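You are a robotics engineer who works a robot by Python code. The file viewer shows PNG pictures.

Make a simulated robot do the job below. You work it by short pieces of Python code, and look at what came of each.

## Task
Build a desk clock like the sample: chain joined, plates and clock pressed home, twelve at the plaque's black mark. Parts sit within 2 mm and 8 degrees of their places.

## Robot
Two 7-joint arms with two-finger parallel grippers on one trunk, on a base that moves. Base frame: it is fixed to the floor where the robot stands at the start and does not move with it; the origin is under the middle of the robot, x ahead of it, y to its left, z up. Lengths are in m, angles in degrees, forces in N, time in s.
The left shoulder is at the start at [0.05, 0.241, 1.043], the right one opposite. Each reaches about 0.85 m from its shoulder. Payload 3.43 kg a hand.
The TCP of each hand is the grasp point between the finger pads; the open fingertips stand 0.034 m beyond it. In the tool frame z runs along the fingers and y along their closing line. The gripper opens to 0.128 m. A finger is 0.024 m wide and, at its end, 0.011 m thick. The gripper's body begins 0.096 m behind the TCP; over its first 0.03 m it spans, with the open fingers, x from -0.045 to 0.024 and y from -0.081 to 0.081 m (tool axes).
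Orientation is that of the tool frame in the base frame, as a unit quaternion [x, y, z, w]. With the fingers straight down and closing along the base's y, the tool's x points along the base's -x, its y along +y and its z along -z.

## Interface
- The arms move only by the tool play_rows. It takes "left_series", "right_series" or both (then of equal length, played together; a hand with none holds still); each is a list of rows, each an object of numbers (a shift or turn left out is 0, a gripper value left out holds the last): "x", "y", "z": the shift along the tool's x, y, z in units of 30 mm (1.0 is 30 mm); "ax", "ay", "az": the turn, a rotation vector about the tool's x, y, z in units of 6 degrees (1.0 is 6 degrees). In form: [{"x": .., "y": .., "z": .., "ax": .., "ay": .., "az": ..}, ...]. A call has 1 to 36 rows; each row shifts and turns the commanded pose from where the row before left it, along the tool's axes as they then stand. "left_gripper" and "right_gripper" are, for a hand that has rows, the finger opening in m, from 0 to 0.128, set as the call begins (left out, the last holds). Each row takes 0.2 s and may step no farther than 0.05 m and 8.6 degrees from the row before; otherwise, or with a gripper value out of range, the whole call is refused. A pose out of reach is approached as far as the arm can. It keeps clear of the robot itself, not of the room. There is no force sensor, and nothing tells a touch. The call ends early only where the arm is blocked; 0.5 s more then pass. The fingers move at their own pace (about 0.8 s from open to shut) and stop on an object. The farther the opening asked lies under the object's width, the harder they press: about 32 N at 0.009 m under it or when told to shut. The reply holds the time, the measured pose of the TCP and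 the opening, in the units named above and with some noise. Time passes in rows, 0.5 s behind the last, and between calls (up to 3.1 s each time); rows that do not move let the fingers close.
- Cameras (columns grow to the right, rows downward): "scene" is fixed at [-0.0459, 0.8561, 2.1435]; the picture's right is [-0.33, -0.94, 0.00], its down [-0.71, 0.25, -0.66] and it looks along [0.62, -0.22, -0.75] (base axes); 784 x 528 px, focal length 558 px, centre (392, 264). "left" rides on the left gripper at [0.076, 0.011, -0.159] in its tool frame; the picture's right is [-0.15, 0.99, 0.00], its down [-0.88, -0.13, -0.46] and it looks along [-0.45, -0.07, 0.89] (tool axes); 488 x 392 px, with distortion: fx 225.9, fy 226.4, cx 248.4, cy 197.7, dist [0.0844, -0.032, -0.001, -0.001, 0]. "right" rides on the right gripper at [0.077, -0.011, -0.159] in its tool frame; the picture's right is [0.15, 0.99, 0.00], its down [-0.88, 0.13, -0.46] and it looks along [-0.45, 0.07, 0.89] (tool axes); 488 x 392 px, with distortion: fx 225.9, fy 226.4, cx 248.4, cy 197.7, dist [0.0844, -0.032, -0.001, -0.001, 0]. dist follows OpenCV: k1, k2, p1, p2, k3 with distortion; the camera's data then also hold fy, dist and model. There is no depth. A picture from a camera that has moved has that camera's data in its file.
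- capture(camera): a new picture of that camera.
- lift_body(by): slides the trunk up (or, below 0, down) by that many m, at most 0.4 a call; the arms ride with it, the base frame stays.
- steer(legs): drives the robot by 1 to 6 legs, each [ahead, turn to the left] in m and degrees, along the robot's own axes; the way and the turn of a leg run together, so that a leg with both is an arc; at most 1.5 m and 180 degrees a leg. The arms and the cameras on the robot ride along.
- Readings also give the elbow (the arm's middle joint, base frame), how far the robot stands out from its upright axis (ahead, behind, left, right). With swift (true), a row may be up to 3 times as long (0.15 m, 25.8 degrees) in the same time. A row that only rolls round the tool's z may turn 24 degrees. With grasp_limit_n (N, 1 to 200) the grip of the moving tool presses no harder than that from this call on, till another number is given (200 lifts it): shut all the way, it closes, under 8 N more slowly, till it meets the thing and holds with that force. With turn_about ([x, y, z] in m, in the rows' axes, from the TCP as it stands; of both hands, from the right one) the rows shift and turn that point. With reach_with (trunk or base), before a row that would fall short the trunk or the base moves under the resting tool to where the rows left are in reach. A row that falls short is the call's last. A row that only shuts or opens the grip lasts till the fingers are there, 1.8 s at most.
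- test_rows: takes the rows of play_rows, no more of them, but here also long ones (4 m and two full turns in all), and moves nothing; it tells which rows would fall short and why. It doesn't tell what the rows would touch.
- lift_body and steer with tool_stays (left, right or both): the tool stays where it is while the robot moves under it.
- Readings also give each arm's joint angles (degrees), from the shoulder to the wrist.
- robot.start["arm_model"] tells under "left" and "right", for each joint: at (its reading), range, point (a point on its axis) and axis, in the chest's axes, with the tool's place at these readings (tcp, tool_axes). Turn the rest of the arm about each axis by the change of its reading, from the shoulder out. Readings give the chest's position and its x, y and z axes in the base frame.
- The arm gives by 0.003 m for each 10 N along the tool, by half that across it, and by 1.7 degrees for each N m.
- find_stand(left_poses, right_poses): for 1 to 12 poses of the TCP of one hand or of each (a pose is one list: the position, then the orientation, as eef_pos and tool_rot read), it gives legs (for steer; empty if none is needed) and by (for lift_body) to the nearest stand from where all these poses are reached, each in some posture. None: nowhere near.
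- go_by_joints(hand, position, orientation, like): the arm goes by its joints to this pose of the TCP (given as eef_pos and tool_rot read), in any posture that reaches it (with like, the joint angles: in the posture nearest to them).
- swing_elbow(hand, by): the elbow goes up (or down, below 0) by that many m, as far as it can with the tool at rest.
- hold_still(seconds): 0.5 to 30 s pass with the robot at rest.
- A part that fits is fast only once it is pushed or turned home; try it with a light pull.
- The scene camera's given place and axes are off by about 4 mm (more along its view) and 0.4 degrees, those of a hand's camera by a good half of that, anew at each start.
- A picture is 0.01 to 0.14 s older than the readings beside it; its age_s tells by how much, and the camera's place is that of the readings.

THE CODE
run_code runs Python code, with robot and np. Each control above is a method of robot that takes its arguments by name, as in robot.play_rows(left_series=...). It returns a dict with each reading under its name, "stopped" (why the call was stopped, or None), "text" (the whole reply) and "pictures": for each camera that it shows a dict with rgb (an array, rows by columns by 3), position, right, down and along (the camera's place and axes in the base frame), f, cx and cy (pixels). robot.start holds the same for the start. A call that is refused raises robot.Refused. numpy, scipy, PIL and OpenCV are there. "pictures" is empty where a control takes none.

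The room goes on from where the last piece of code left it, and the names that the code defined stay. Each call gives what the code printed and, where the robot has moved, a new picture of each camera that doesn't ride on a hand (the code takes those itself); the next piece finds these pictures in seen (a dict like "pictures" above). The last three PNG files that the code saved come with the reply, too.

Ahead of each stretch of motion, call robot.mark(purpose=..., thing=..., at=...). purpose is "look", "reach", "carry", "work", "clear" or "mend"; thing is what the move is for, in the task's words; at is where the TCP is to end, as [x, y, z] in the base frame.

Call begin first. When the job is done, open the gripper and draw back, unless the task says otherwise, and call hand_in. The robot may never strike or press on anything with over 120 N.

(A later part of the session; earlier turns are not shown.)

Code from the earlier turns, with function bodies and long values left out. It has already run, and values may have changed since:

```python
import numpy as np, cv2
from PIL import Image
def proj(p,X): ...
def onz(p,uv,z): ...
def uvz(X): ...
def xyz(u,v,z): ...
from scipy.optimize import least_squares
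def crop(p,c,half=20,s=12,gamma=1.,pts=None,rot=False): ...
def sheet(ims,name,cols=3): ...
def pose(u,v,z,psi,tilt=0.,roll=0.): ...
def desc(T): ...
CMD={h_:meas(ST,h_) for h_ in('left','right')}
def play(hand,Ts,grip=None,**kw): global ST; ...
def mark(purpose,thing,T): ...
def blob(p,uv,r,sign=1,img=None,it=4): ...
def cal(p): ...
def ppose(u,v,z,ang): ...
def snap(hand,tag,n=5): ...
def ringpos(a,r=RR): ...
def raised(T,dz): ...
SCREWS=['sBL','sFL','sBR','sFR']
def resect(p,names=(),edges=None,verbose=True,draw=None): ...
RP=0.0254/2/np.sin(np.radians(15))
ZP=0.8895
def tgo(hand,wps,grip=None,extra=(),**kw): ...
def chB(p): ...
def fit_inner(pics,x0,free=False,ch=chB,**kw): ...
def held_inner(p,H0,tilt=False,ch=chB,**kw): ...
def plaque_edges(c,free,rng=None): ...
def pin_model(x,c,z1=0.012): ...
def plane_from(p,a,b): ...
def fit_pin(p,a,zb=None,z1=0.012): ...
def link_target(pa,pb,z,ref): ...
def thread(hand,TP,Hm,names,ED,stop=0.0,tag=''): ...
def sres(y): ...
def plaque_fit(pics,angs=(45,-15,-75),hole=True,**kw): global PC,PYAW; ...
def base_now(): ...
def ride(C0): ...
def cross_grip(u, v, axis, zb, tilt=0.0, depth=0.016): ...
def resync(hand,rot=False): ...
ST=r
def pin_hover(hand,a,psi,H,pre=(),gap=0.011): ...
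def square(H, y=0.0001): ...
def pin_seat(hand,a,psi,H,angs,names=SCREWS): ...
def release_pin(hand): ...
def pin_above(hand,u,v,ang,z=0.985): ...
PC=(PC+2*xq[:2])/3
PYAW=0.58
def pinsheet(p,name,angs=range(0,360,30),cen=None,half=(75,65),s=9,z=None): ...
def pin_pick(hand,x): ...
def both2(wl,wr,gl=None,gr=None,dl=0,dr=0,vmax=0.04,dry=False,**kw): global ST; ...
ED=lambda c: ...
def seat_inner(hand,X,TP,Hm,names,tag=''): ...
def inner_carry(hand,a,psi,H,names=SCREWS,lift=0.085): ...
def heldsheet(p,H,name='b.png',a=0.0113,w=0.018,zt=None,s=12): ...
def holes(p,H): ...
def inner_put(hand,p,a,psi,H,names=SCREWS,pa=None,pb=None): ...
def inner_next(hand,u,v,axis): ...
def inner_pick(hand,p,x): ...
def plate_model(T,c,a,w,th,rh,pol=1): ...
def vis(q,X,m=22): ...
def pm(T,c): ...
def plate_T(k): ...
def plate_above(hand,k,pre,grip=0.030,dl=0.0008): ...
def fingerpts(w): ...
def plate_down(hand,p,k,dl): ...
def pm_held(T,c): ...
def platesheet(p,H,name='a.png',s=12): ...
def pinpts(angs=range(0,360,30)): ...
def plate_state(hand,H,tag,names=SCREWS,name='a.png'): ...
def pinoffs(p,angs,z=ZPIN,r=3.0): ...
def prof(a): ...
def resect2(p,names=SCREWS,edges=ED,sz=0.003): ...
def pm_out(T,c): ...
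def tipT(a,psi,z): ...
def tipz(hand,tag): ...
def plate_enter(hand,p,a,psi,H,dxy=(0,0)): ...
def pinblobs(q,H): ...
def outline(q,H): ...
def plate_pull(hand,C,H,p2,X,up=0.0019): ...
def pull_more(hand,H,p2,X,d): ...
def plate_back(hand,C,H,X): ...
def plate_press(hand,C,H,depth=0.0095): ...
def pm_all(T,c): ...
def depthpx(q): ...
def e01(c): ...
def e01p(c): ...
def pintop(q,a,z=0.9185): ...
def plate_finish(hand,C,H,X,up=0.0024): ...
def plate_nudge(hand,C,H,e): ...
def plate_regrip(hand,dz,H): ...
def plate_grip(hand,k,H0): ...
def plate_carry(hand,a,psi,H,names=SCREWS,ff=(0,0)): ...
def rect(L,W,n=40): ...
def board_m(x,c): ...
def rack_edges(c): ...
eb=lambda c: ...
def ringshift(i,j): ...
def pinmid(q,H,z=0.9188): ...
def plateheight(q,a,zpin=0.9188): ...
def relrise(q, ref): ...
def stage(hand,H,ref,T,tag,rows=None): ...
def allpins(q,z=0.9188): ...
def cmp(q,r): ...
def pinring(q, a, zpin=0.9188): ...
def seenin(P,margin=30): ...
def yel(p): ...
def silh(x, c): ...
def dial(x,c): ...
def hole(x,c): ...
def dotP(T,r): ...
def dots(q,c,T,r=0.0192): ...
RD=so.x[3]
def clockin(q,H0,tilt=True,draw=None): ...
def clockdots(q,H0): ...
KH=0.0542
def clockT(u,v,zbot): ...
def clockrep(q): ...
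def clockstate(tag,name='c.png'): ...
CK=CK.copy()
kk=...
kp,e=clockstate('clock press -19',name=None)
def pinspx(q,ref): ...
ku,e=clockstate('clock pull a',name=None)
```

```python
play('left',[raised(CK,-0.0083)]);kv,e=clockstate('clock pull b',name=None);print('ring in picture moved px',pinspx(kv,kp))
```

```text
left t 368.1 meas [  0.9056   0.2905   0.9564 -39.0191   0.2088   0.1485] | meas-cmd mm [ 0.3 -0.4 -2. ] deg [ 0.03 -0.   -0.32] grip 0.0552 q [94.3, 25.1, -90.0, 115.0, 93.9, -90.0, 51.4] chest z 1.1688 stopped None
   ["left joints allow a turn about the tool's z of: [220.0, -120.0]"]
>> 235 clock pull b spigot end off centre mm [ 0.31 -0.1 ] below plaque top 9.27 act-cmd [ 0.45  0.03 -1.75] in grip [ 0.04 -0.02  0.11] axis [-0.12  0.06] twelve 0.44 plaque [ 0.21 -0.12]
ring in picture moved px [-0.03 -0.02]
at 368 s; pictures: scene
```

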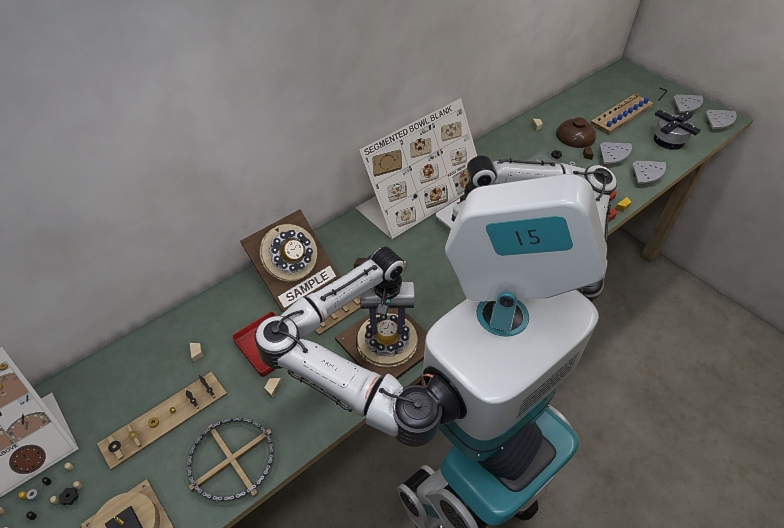

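```python
mark('clear','clock',raised(CK,0.045))
play('left',[raised(CK,-0.0101)])
play('left',[raised(CK,d) for d in (-0.0101,-0.0101,-0.004,0.012,0.032,0.045)],grip=0.085)
f1=snap('left','finished',12);resect(f1,SCREWS,None)
c=cal(f1);T0=ppose(*PC,ZP-0.00925+KH,PYAW);D=dots(f1,c,T0,RD)
so=least_squares(lambda x:np.nan_to_num(proj(c,dotP(ppose(x[0],x[1],x[3],x[2]),RD))-D).ravel(),[*PC,PYAW,T0[2,3]],x_scale=[.001,.001,1,.001]);print('dial',so.x,'expected z',T0[2,3],np.abs(so.fun).max())
print('plaque',plaque_fit([f1],angs=(),hole=False,quiet=True))
A=allpins(f1);print({a:np.round((A[a]-ringpos(a,RP))*1000,1).tolist() for a in A})
for a in (285,345,45,105,165,225): print(a,plateheight(f1,a))
sheet([crop(f1,proj(c,xyz(*PC,0.905))[0],(72,68),9,.8)],'a.png',1)
```

```text
left t 368.5 meas [  0.9056   0.2906   0.9564 -39.0191   0.2088   0.1485] | meas-cmd mm [ 0.4 -0.3 -0.2] deg [ 0.03 -0.   -0.32] grip 0.0552 q [94.2, 25.1, -90.0, 114.9, 93.9, -90.1, 51.3] chest z 1.169 stopped None
   ["left joints allow a turn about the tool's z of: [220.0, -120.0]"]
left t 370.6 meas [  0.9059   0.2904   1.0118 -39.1328   0.3041   0.2797] | meas-cmd mm [ 0.6 -0.5  0.1] deg [-0.08  0.09 -0.19] grip 0.085 q [99.1, 24.8, -84.6, 113.2, 101.0, -95.2, 50.7] chest z 1.1689 stopped None
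   ["left joints allow a turn about the tool's z of: [220.0, -120.0]"]
resect [ 0.6  0.2 -0.1 -0.1  0.1  0.5] pts ['sBL', 'sFL', 'sBR', 'sFR'] [-0.1  0.2  0.2 -0.2 -0.1  0.   0.  -0.1] 
dial [0.9057 0.291  0.573  0.9337] expected z 0.93445 0.143719241057795
plaque [0.9056 0.291  0.5829]
{30: [0.2, 0.3], 60: [0.2, 0.4], 90: [0.1, -0.2], 120: [0.1, -0.2], 150: [-0.5, -0.2], 180: [-0.3, -0.2], 210: [-0.2, 0.4], 240: [-0.2, 0.5], 270: [-0.3, 0.4], 300: [7.2, -4.1]}
285 [0.05 0.23 0.48]
345 None
45 [ 1.35 -0.07  0.35]
105 [3.77 0.04 0.17]
165 [1.98 0.35 0.18]
225 [0.81 0.31 0.37]
at 371 s; pictures: scene, a.png
```

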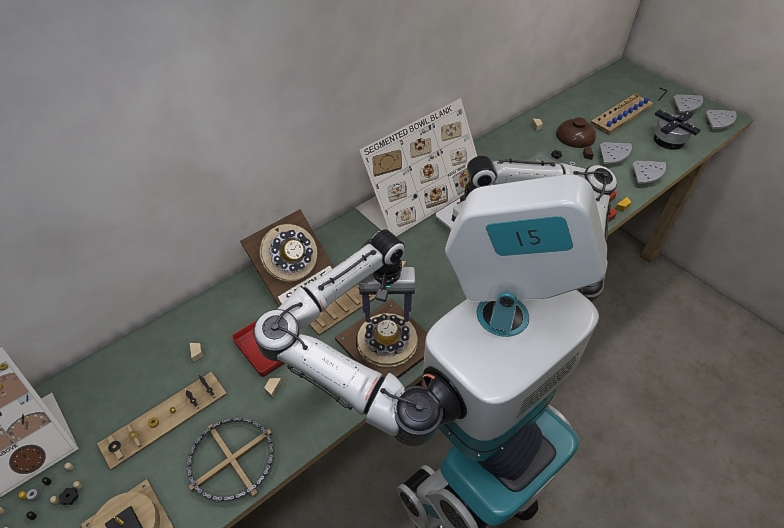

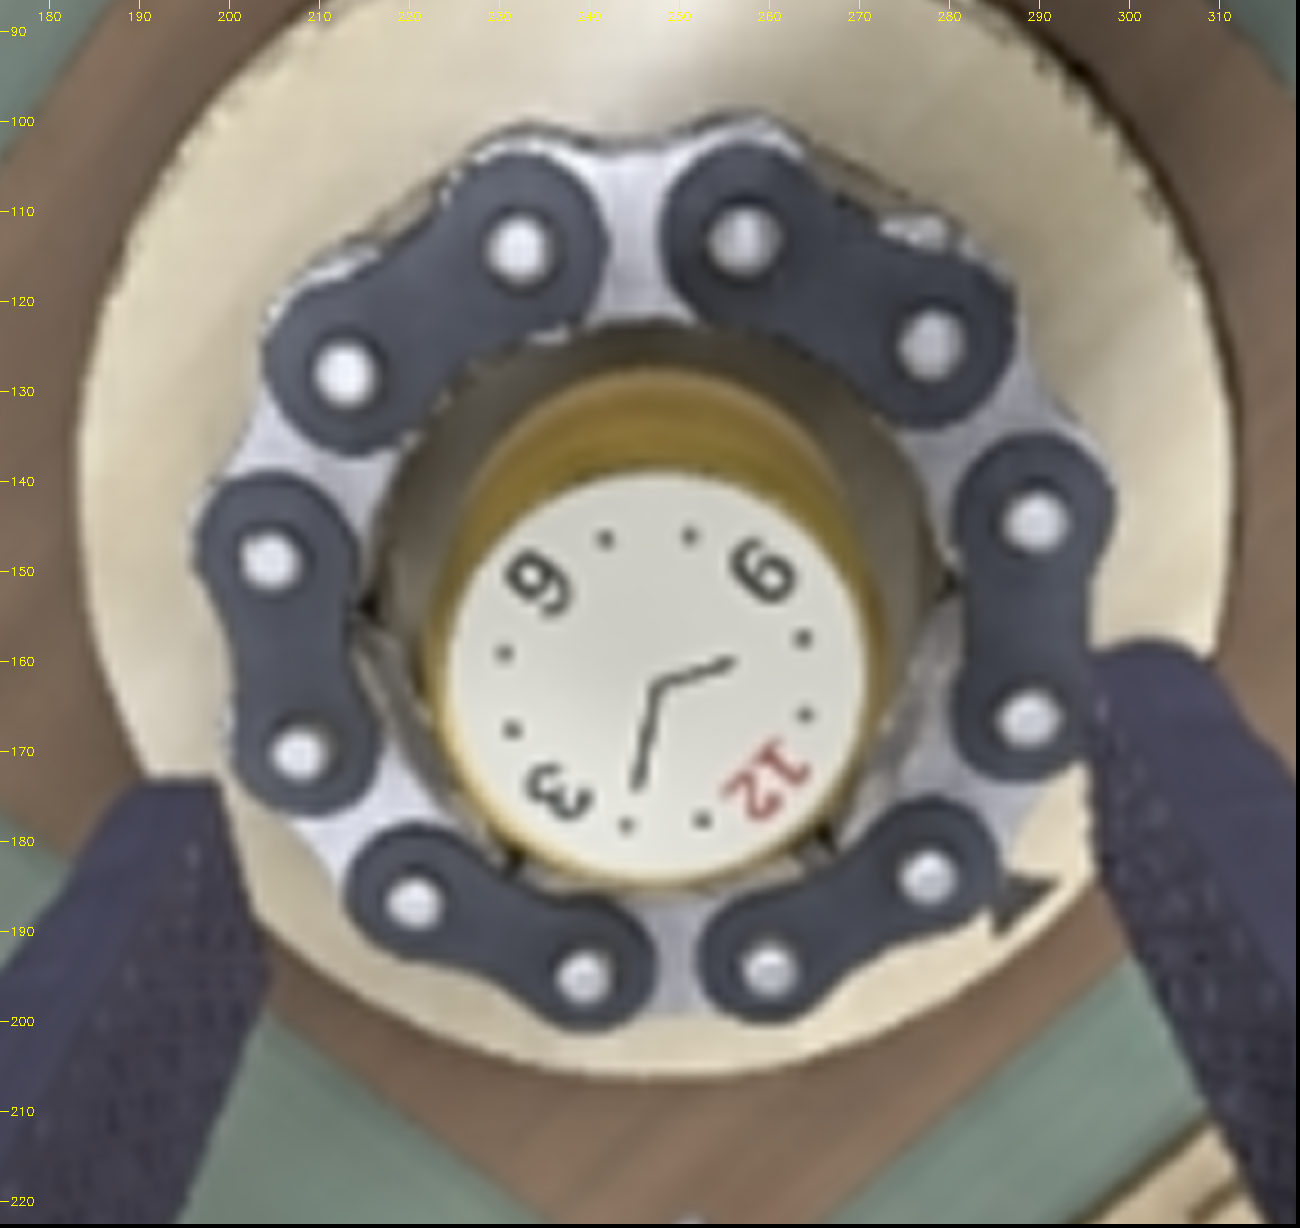

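```python
c=cal(f1);M=np.array([uvz(onz(c,b,ZP))[:2] for b in [(292.6,184.3),(285.0,190.8)]]);m_=M.mean(0)-[0.9056,0.2910]
print('mark at %.1f deg, r %.4f; twelve at %.1f'%(np.degrees(np.arctan2(m_[1],m_[0])),np.linalg.norm(m_),so.x[2]))
Tp=pose(0.88,0.53,1.07,-20);mark('clear','clock',Tp)
tgo('left',[Tp])
print(desc(CMD['right']),ST['right_grip_width'],ST['left_grip_width'])
s1=robot.capture(camera='scene')['pictures']['scene'] 
s0=robot.start['pictures']['scene']
sheet([crop(s1,(340,320),(120,115),3,.9),crop(s0,(340,320),(120,115),3,.9)],'a.png',2)
sheet([crop(s1,(290,250),40,9,.8),crop(s1,(388,338),40,9,.8)],'b.png',2)
```

```text
mark at 0.8 deg, r 0.0754; twelve at 0.6
8 every row is in reach
left t 372.7 meas [  0.8797   0.5304   1.0702 -19.925   -0.0041  -0.3437] | meas-cmd mm [-0.3  0.4  0.2] deg [ 0.08 -0.   -0.34] grip 0.085 q [102.2, 69.9, -74.8, 124.7, 109.8, -108.8, 39.3] chest z 1.1689 stopped None
   ["left joints allow a turn about the tool's z of: [210.0, -130.0]"]
[ 0.93 -0.03  1.03  0.   -0.    0.  ] 0.0301 0.085
at 373 s; pictures: scene, a.png, b.png
```

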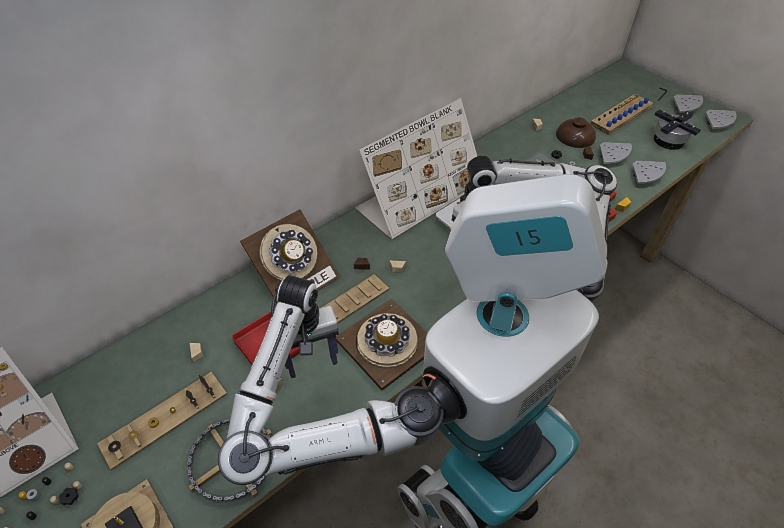

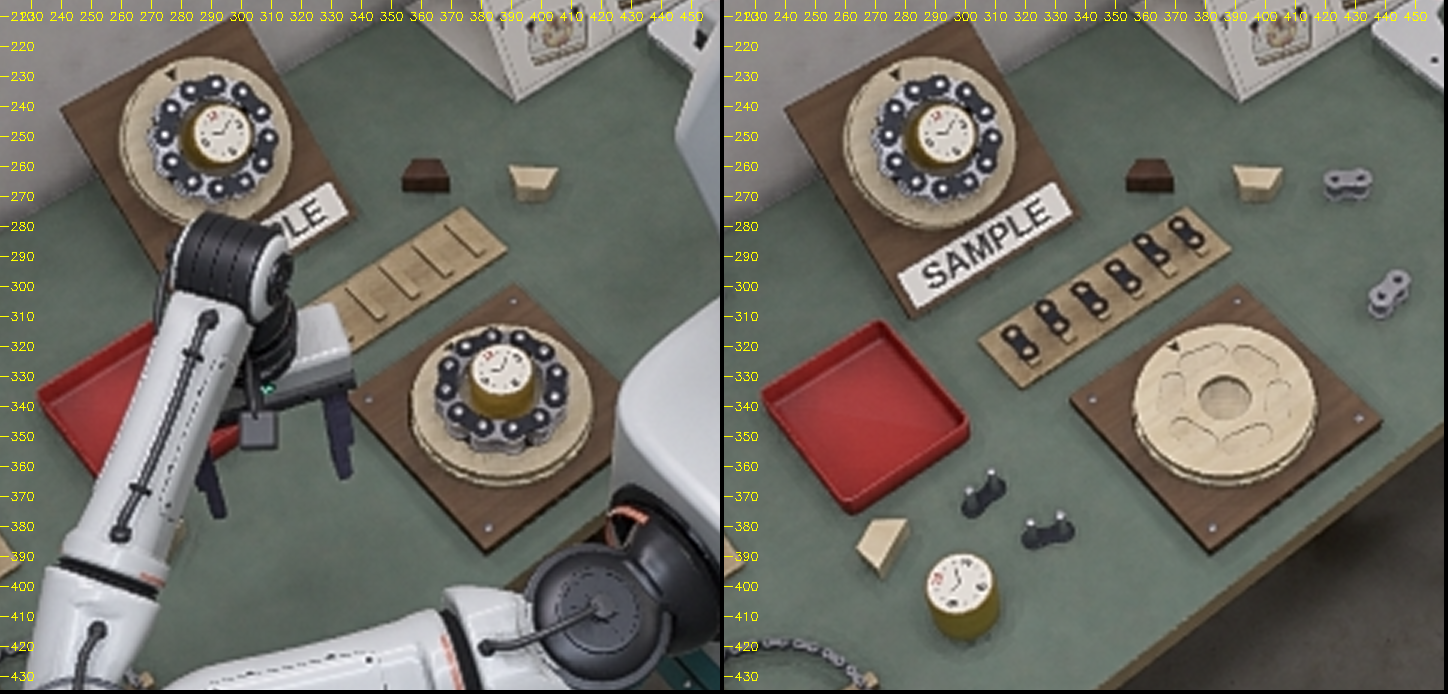

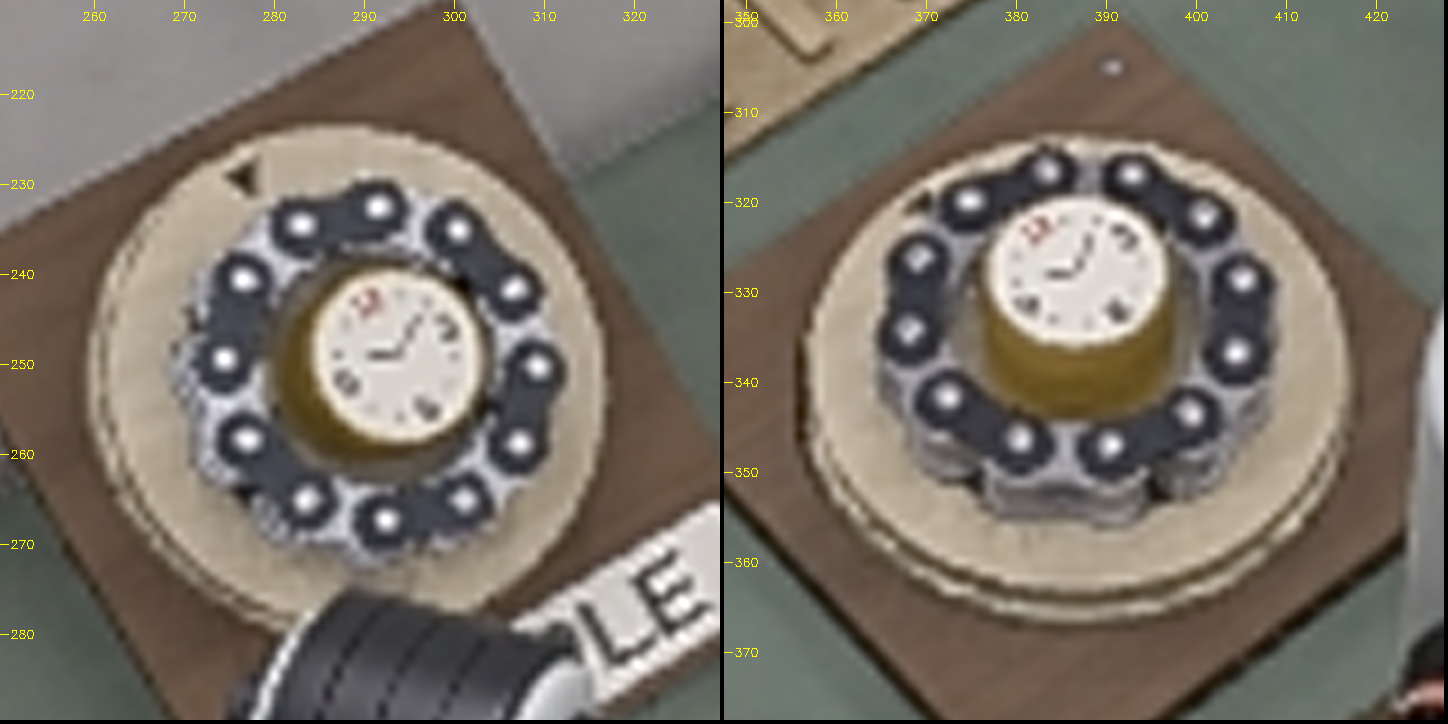

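```python
fl=snap('left','final',12);resect(fl,SCREWS,None)
fr=snap('right','final',12);resect(fr,SCREWS,None)
ims=[]
for k in (fl,fr):
    c=cal(k);ims.append(crop(k,proj(c,xyz(*PC,0.905))[0],(55,55),7,.7,proj(c,pinpts())))
    print({a:(None if plateheight(k,a) is None else plateheight(k,a).tolist()) for a in (285,345,45,105,165,225)})
sheet(ims,'a.png',2)
a=np.array(s0['rgb'],np.uint8);b=np.array(s1['rgb'],np.uint8)
Image.fromarray(np.hstack([a,b])).save('b.png')
```

```text
resect [ 1.7 -0.4 -0.1  0.   0.1  0.8] pts ['sBL', 'sFL', 'sFR'] [-0.2  0.7  0.1 -0.3 -0.  -0.2] 
resect [-0.6  1.9 -0.2 -0.4 -0.1  0.2] pts ['sBR', 'sFR'] [ 0.2 -0.1  0.   0.2] 
{285: None, 345: None, 45: None, 105: [1.3, 2.38, 0.79], 165: [0.23, 2.41, 0.87], 225: [-2.93, 1.77, 1.03]}
{285: [0.87, -0.54, 1.08], 345: None, 45: None, 105: None, 165: None, 225: None}
at 373 s; pictures: a.png, b.png
```

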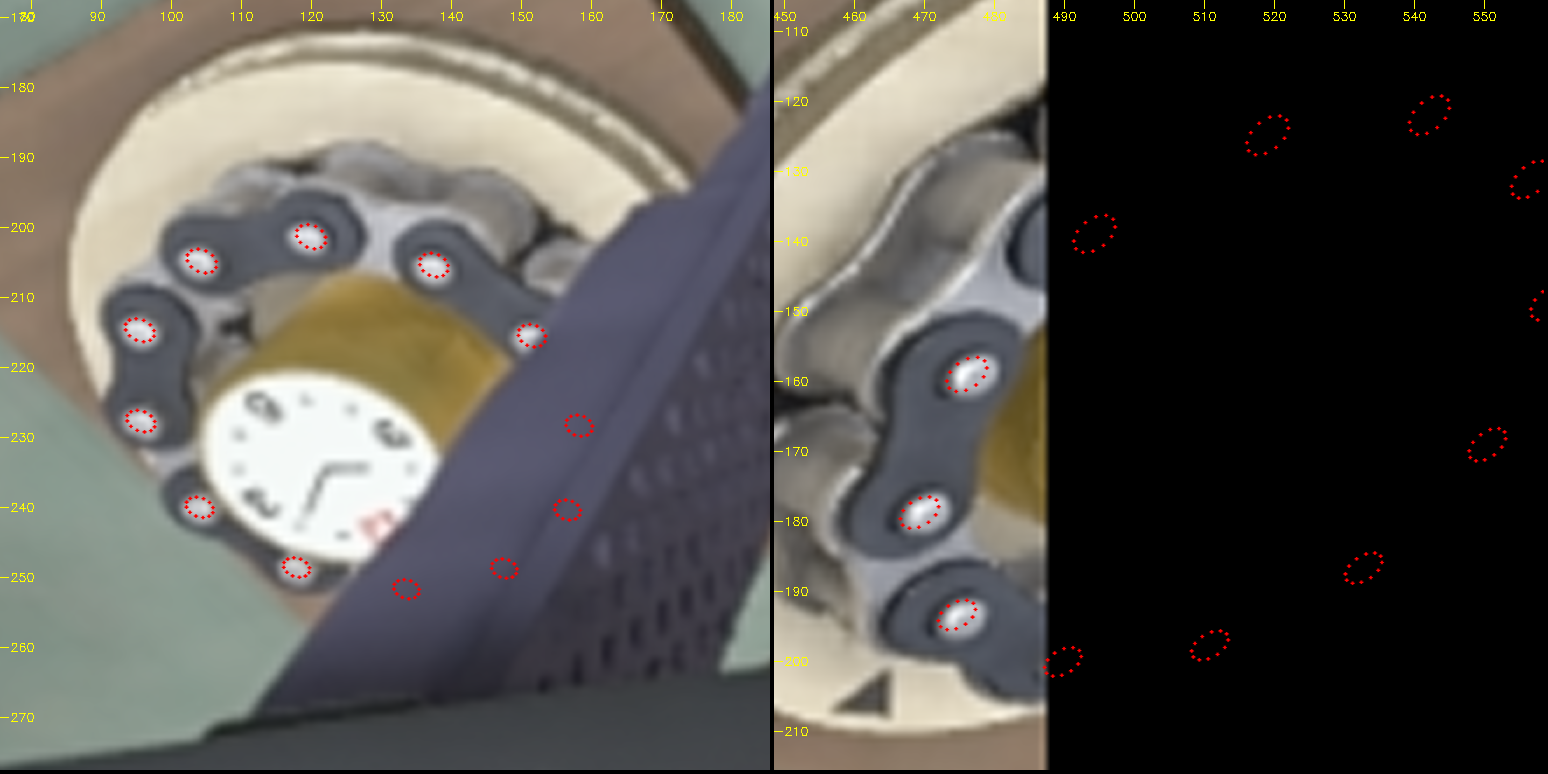

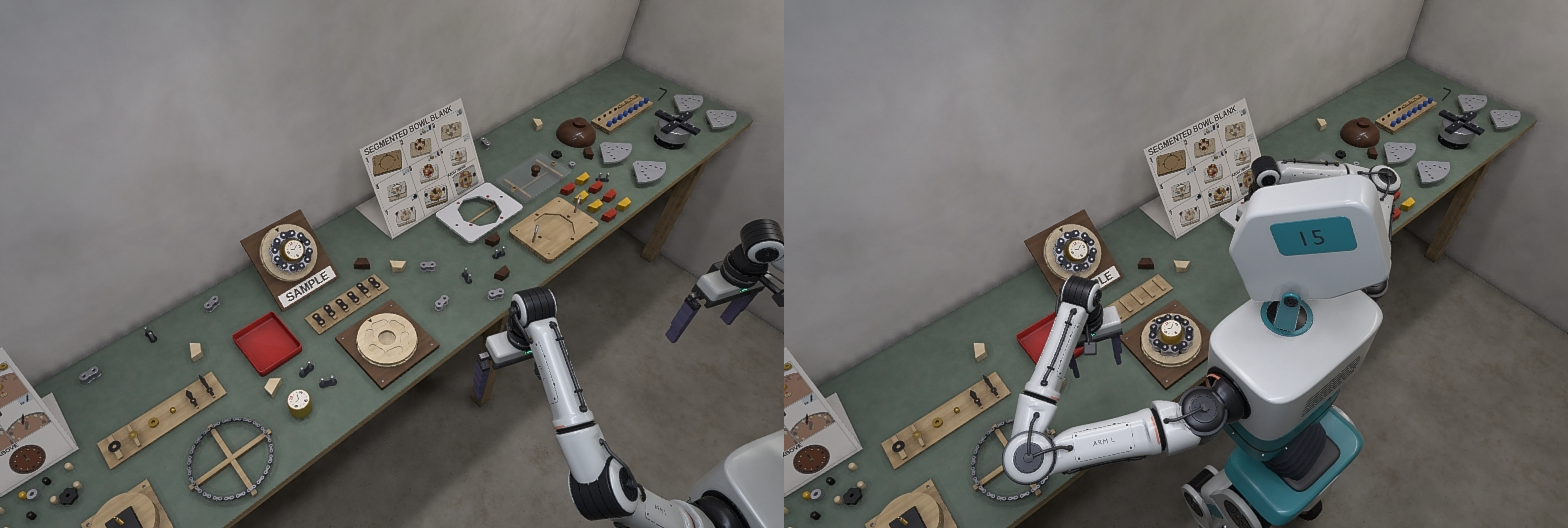

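```python
Image.fromarray(np.hstack([np.clip(k['rgb'],0,255).astype(np.uint8) for k in (fl,fr)])).resize((1562,627)).save('a.png')
```

```text
at 373 s; pictures: a.png
```

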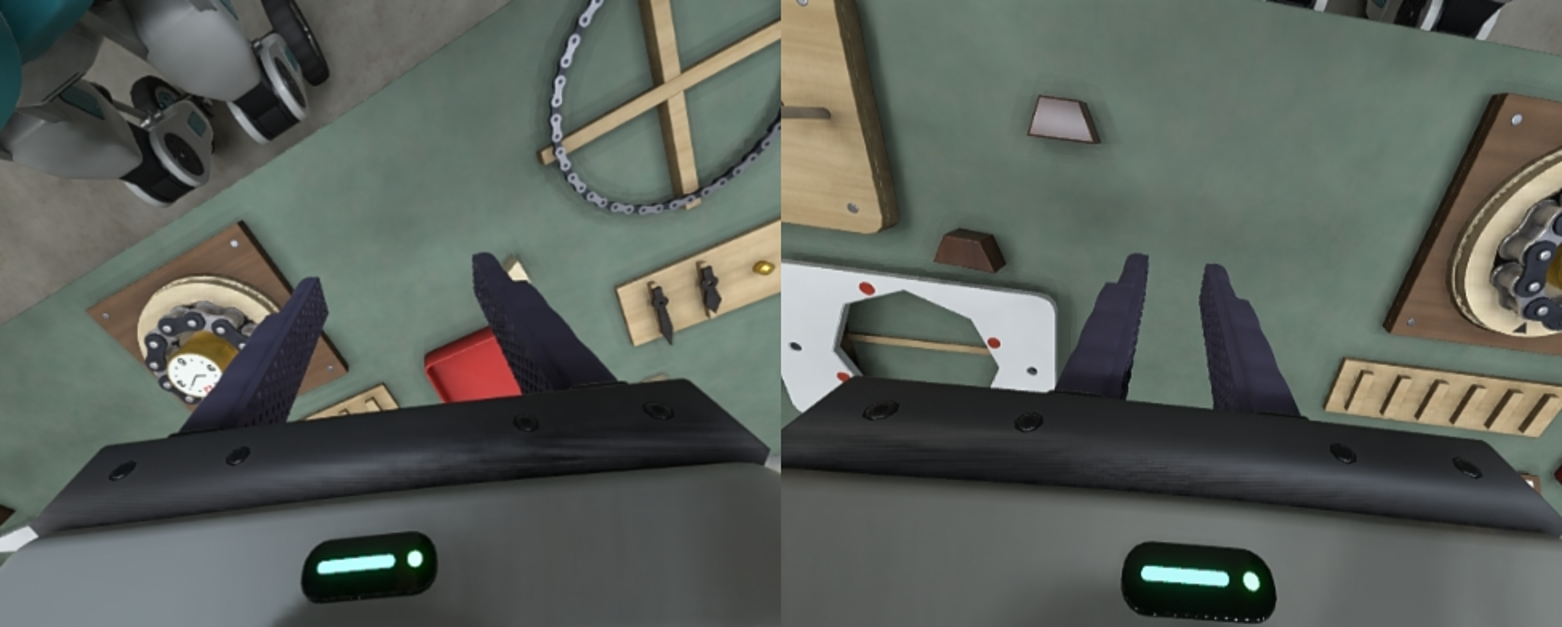

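Request:
hand_in()

```text
Handed in.
```

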